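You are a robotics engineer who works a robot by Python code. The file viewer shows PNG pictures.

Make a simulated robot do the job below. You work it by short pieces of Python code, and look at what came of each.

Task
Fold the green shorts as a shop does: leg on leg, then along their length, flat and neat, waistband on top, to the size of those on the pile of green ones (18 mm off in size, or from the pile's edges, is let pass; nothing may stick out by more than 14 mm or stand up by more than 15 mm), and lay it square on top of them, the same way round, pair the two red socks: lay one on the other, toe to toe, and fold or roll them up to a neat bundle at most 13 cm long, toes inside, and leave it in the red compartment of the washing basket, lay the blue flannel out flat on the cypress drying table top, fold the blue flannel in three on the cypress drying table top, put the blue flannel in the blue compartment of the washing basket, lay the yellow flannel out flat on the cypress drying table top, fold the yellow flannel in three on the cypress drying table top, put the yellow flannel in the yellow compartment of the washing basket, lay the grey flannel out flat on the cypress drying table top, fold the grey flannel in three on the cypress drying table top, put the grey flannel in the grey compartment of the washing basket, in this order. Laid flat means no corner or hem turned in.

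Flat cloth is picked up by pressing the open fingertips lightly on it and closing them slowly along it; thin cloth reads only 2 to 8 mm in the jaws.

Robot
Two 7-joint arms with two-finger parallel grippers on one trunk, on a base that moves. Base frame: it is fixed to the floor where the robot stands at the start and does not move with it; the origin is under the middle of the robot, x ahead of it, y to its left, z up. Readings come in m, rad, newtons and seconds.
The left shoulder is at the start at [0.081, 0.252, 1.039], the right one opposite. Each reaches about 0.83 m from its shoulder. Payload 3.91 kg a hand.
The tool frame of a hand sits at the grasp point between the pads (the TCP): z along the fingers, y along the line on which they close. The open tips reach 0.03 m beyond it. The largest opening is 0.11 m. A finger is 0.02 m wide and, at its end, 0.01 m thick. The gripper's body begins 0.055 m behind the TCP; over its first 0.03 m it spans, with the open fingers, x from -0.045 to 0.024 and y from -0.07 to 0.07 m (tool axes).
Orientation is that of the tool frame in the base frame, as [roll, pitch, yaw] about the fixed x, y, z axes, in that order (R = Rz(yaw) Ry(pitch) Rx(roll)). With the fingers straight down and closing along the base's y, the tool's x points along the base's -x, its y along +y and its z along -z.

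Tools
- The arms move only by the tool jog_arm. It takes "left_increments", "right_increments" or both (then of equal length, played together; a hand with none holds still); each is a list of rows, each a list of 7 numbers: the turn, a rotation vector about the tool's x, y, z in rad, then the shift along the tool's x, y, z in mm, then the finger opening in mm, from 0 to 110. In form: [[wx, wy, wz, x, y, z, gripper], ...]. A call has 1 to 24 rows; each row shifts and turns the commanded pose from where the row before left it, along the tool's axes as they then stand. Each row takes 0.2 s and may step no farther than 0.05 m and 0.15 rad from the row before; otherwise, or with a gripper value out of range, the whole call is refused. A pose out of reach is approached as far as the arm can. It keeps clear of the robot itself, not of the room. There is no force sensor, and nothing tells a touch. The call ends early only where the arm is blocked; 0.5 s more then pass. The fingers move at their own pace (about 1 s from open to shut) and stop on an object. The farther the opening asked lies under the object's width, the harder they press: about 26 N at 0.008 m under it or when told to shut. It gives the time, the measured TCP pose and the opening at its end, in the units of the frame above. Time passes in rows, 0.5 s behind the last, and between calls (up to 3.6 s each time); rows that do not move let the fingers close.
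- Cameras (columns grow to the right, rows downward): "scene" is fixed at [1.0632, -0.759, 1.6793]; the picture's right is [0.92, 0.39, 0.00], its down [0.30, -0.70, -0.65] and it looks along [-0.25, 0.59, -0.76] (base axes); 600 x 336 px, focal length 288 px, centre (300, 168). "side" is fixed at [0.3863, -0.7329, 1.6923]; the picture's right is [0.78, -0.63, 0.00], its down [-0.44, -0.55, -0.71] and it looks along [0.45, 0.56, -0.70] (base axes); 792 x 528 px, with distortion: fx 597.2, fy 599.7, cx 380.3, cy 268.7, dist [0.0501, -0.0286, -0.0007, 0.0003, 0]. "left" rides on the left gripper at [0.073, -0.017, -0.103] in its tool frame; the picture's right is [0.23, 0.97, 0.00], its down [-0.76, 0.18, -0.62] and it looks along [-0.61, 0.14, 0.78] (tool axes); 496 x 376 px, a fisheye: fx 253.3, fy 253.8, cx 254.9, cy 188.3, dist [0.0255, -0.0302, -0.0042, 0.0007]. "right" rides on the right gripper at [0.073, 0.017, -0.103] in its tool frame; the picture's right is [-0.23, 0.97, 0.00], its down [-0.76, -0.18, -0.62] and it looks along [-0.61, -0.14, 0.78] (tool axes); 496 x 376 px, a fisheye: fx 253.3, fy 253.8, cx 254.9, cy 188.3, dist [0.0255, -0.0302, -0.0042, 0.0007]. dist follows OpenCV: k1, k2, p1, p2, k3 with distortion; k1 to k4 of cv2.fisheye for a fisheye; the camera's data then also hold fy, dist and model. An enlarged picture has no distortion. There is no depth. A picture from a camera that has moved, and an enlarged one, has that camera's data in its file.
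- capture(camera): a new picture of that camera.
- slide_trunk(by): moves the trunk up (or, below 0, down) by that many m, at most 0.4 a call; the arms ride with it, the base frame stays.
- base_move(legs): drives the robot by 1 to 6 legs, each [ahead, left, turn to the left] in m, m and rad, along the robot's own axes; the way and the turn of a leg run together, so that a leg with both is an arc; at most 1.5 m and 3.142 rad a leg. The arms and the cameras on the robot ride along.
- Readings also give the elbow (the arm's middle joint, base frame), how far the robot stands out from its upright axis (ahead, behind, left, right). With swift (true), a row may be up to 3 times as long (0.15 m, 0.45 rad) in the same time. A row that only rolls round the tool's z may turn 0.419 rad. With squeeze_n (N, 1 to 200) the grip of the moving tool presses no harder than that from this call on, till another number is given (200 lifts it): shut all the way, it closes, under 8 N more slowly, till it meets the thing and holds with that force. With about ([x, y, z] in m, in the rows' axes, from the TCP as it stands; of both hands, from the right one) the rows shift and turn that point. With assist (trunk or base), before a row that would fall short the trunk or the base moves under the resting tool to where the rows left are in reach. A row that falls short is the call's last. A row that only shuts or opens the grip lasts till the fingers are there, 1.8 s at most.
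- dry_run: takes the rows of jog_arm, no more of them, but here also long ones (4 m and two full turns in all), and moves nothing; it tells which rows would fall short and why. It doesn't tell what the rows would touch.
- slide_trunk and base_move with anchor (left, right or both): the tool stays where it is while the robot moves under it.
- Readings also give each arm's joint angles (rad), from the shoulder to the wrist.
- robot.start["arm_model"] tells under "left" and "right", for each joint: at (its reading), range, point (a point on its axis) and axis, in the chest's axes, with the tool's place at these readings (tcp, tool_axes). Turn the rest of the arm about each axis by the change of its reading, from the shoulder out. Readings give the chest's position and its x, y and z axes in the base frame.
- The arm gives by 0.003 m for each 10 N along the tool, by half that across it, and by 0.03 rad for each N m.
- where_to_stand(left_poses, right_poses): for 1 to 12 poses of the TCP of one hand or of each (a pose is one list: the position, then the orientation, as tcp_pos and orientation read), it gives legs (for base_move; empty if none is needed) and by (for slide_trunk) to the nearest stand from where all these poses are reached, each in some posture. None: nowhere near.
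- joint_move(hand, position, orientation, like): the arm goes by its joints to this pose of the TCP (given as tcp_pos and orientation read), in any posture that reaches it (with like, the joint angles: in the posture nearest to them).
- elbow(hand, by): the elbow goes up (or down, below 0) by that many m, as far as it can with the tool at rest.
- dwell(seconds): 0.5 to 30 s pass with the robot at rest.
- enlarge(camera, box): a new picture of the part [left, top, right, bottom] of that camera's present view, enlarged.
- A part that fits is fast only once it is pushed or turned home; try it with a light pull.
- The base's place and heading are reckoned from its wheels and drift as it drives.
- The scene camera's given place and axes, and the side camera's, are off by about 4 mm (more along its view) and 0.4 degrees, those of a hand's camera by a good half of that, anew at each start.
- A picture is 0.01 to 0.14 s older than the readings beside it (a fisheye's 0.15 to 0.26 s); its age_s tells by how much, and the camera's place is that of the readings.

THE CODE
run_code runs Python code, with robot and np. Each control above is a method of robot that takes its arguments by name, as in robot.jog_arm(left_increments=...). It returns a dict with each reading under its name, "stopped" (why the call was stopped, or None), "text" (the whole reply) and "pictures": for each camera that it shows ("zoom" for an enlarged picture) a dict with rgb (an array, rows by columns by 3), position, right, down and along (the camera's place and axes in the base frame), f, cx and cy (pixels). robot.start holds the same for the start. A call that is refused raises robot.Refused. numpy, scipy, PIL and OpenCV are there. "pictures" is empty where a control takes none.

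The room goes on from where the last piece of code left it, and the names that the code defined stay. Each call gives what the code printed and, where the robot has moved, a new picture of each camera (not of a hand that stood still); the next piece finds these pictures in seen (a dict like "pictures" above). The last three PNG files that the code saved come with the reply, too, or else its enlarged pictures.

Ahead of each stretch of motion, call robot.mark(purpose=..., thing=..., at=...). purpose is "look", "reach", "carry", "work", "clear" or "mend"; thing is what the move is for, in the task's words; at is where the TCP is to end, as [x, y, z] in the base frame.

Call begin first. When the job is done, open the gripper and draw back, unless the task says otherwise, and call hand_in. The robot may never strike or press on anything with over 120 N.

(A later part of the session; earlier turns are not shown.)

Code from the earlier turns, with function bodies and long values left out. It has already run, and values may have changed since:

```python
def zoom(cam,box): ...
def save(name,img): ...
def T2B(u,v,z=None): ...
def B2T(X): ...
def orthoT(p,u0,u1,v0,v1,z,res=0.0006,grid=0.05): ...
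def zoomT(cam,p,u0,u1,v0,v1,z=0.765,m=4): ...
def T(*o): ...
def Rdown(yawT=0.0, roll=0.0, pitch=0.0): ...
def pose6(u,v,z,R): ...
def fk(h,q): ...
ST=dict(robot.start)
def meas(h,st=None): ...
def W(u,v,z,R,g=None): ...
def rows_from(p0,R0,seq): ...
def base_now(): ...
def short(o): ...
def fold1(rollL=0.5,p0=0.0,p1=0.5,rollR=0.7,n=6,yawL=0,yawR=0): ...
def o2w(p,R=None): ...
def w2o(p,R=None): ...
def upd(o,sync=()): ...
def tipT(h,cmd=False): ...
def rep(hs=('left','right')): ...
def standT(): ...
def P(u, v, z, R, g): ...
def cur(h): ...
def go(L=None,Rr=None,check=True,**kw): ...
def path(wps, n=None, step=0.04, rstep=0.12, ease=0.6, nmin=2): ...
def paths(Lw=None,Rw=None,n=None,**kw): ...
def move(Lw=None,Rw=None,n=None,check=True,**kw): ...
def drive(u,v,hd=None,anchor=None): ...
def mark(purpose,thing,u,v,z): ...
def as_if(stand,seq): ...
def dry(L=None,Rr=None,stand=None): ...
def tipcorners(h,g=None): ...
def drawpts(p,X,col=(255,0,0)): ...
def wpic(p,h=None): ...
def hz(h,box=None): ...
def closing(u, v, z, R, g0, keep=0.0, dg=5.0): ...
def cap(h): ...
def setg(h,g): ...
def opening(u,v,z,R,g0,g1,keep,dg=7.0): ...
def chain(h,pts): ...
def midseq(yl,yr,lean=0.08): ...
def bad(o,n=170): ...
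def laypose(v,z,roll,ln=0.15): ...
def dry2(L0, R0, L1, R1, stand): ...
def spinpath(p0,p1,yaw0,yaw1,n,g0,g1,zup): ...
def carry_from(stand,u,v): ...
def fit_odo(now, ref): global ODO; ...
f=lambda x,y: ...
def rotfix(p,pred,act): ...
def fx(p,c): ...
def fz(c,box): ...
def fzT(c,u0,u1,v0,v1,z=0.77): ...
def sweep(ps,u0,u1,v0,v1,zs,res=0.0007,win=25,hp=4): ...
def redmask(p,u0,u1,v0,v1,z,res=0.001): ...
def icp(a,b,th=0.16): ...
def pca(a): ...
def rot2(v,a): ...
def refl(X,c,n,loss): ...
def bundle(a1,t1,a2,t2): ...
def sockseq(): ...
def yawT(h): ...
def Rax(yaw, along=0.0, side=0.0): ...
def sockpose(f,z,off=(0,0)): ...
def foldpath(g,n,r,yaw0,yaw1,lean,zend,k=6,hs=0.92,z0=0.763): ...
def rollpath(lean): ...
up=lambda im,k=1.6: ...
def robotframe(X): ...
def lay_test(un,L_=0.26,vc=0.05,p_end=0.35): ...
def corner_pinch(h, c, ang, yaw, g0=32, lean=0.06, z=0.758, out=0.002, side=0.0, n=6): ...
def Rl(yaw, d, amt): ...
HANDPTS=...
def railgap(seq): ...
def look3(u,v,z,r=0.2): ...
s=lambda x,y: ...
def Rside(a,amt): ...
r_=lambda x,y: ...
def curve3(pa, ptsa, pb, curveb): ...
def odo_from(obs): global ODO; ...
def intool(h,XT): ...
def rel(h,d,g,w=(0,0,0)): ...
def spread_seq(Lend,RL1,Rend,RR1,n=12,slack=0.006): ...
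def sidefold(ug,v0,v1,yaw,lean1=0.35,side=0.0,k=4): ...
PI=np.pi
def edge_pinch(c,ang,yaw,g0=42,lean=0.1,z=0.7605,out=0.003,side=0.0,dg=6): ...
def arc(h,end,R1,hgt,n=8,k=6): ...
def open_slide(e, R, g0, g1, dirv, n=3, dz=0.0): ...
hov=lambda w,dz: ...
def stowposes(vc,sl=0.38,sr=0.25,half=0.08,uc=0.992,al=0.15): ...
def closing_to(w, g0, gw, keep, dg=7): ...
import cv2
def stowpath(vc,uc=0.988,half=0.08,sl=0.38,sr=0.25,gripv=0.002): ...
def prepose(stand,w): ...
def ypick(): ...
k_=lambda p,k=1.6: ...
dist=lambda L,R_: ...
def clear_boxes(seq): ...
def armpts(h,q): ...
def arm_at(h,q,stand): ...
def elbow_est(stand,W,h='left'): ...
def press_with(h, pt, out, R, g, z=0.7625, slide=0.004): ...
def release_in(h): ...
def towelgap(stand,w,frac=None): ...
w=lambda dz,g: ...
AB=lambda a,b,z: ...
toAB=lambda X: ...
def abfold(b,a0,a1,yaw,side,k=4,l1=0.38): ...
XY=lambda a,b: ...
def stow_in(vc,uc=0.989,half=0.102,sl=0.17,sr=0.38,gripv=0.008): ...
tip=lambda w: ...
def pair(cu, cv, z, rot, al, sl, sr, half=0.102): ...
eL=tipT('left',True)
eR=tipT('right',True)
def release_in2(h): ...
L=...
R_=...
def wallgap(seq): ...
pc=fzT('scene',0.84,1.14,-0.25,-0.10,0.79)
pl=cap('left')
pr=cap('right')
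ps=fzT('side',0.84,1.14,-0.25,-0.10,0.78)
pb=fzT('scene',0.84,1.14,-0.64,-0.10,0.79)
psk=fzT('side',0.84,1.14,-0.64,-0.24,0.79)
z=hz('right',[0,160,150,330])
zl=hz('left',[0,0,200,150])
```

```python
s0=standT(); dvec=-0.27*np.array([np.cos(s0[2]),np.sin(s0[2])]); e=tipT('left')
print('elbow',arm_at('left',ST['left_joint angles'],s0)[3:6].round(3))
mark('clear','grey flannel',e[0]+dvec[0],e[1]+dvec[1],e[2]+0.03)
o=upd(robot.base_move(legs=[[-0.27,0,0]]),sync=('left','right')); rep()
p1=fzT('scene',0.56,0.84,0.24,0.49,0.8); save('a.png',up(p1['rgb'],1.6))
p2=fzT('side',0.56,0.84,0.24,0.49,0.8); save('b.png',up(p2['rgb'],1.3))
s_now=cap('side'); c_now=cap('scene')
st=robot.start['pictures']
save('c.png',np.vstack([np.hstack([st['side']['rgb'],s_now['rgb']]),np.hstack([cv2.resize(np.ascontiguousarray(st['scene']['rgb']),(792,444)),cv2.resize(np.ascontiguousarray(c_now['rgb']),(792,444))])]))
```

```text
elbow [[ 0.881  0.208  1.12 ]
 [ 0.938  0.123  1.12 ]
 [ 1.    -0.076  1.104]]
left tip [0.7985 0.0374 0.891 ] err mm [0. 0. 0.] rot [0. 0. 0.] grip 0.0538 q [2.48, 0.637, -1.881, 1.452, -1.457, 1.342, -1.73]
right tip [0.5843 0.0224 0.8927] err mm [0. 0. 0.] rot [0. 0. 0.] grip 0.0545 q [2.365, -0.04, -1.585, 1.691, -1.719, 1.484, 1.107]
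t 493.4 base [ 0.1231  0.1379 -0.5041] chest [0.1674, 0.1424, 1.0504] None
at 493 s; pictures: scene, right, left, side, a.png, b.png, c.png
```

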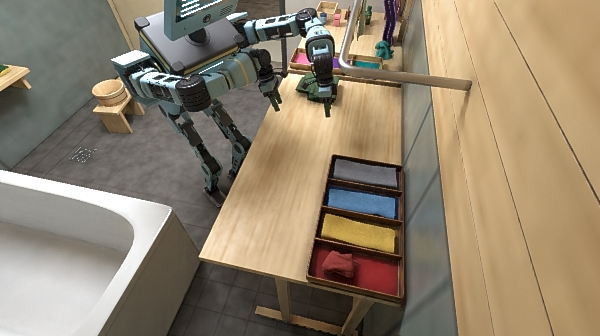

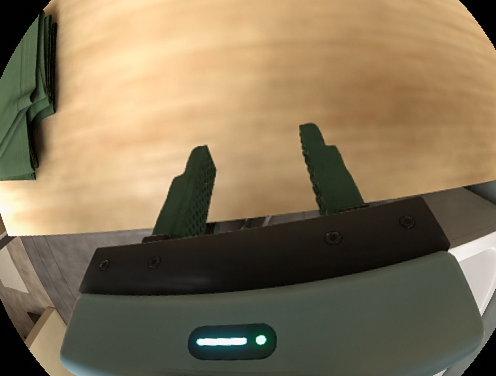

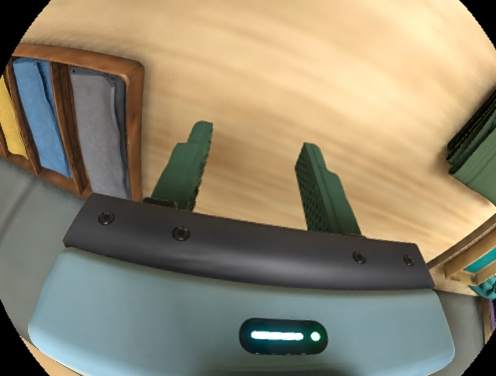

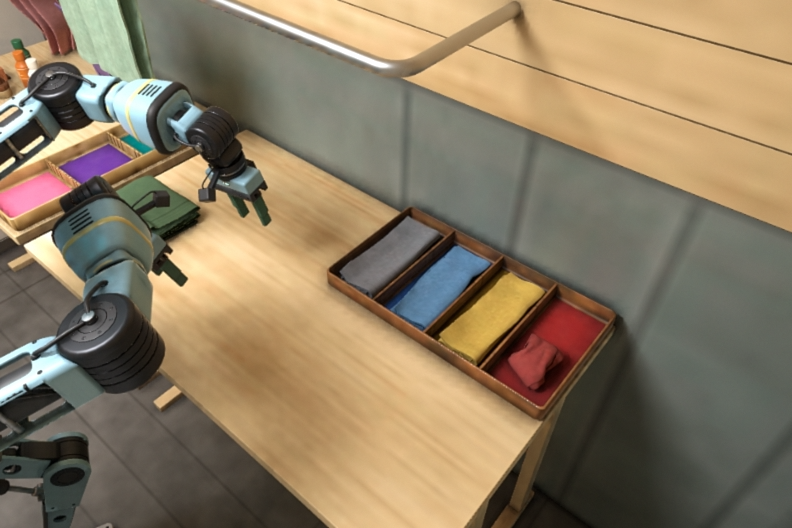

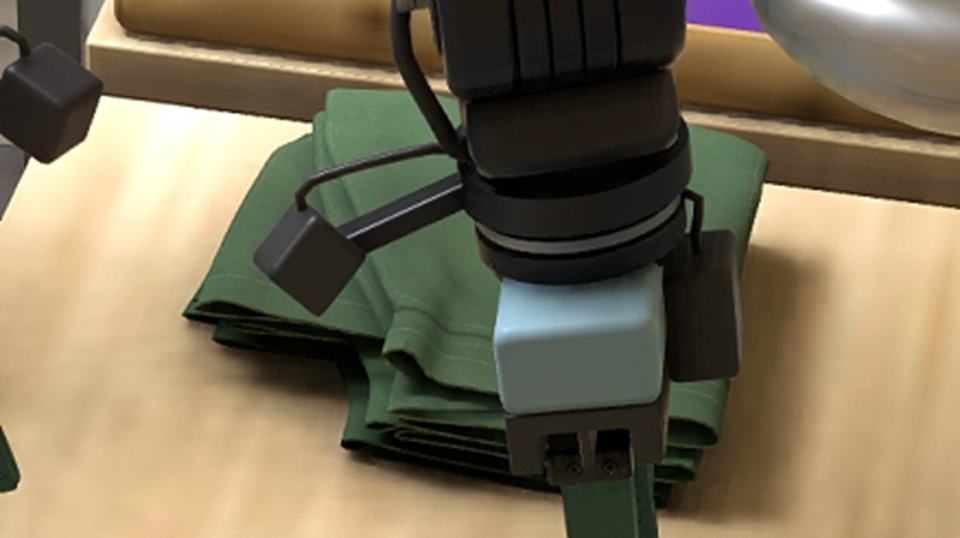

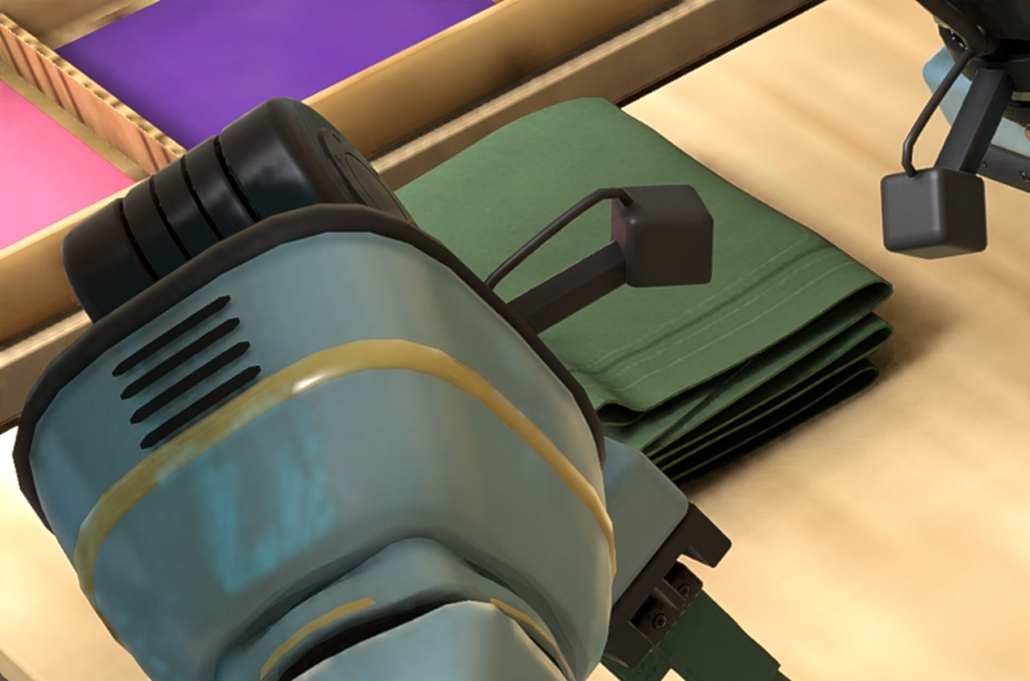

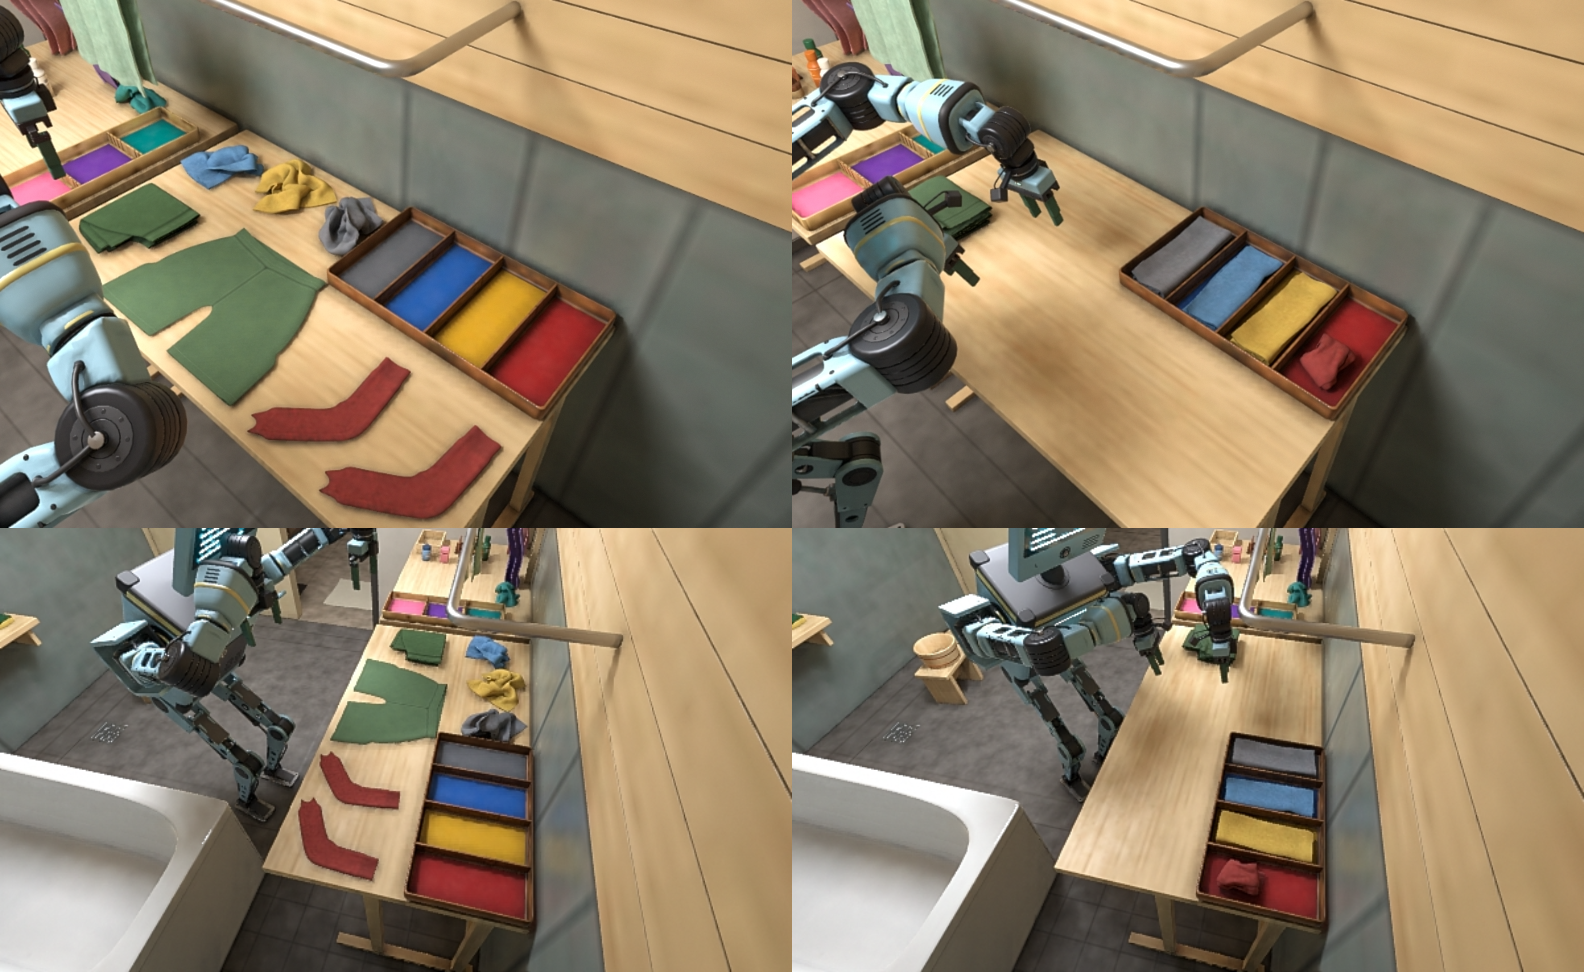

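```python
a=hz('right',[0,10,130,200]); b=hz('left',[400,70,496,220]); c=hz('left',[0,30,160,210])
save('a.png',np.hstack([up(a['rgb'],1.3),up(b['rgb'],1.3)])); save('b.png',up(c['rgb'],1.6))
```

```text
at 493 s; pictures: a.png, b.png
```

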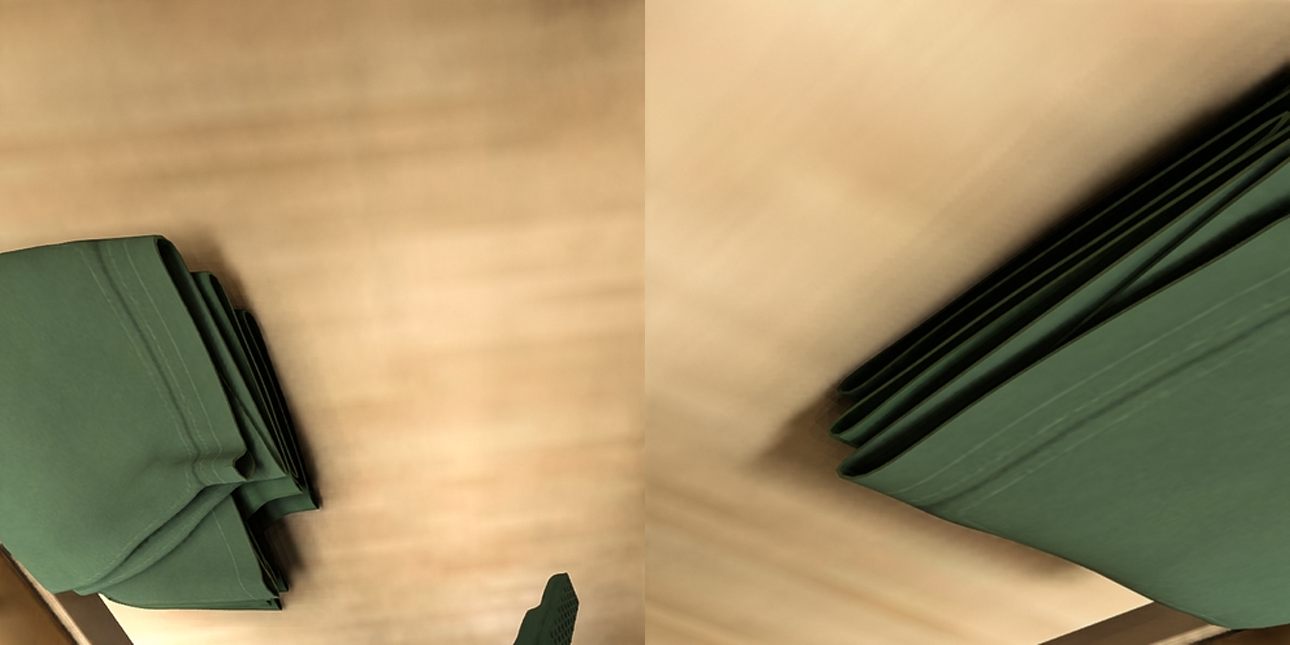

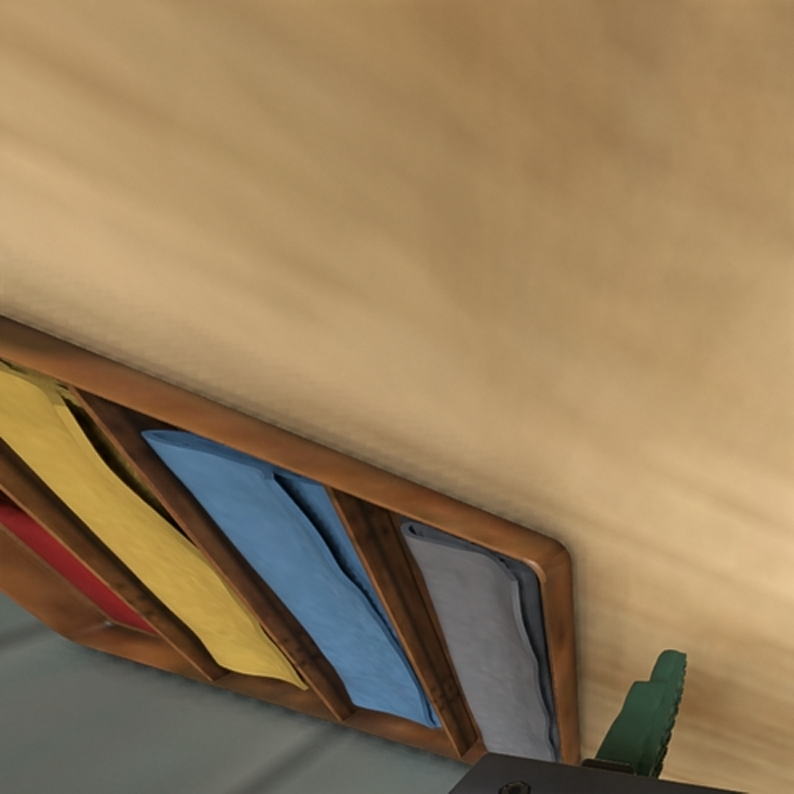

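Request:
hand_in()

```text
Handed in.
```

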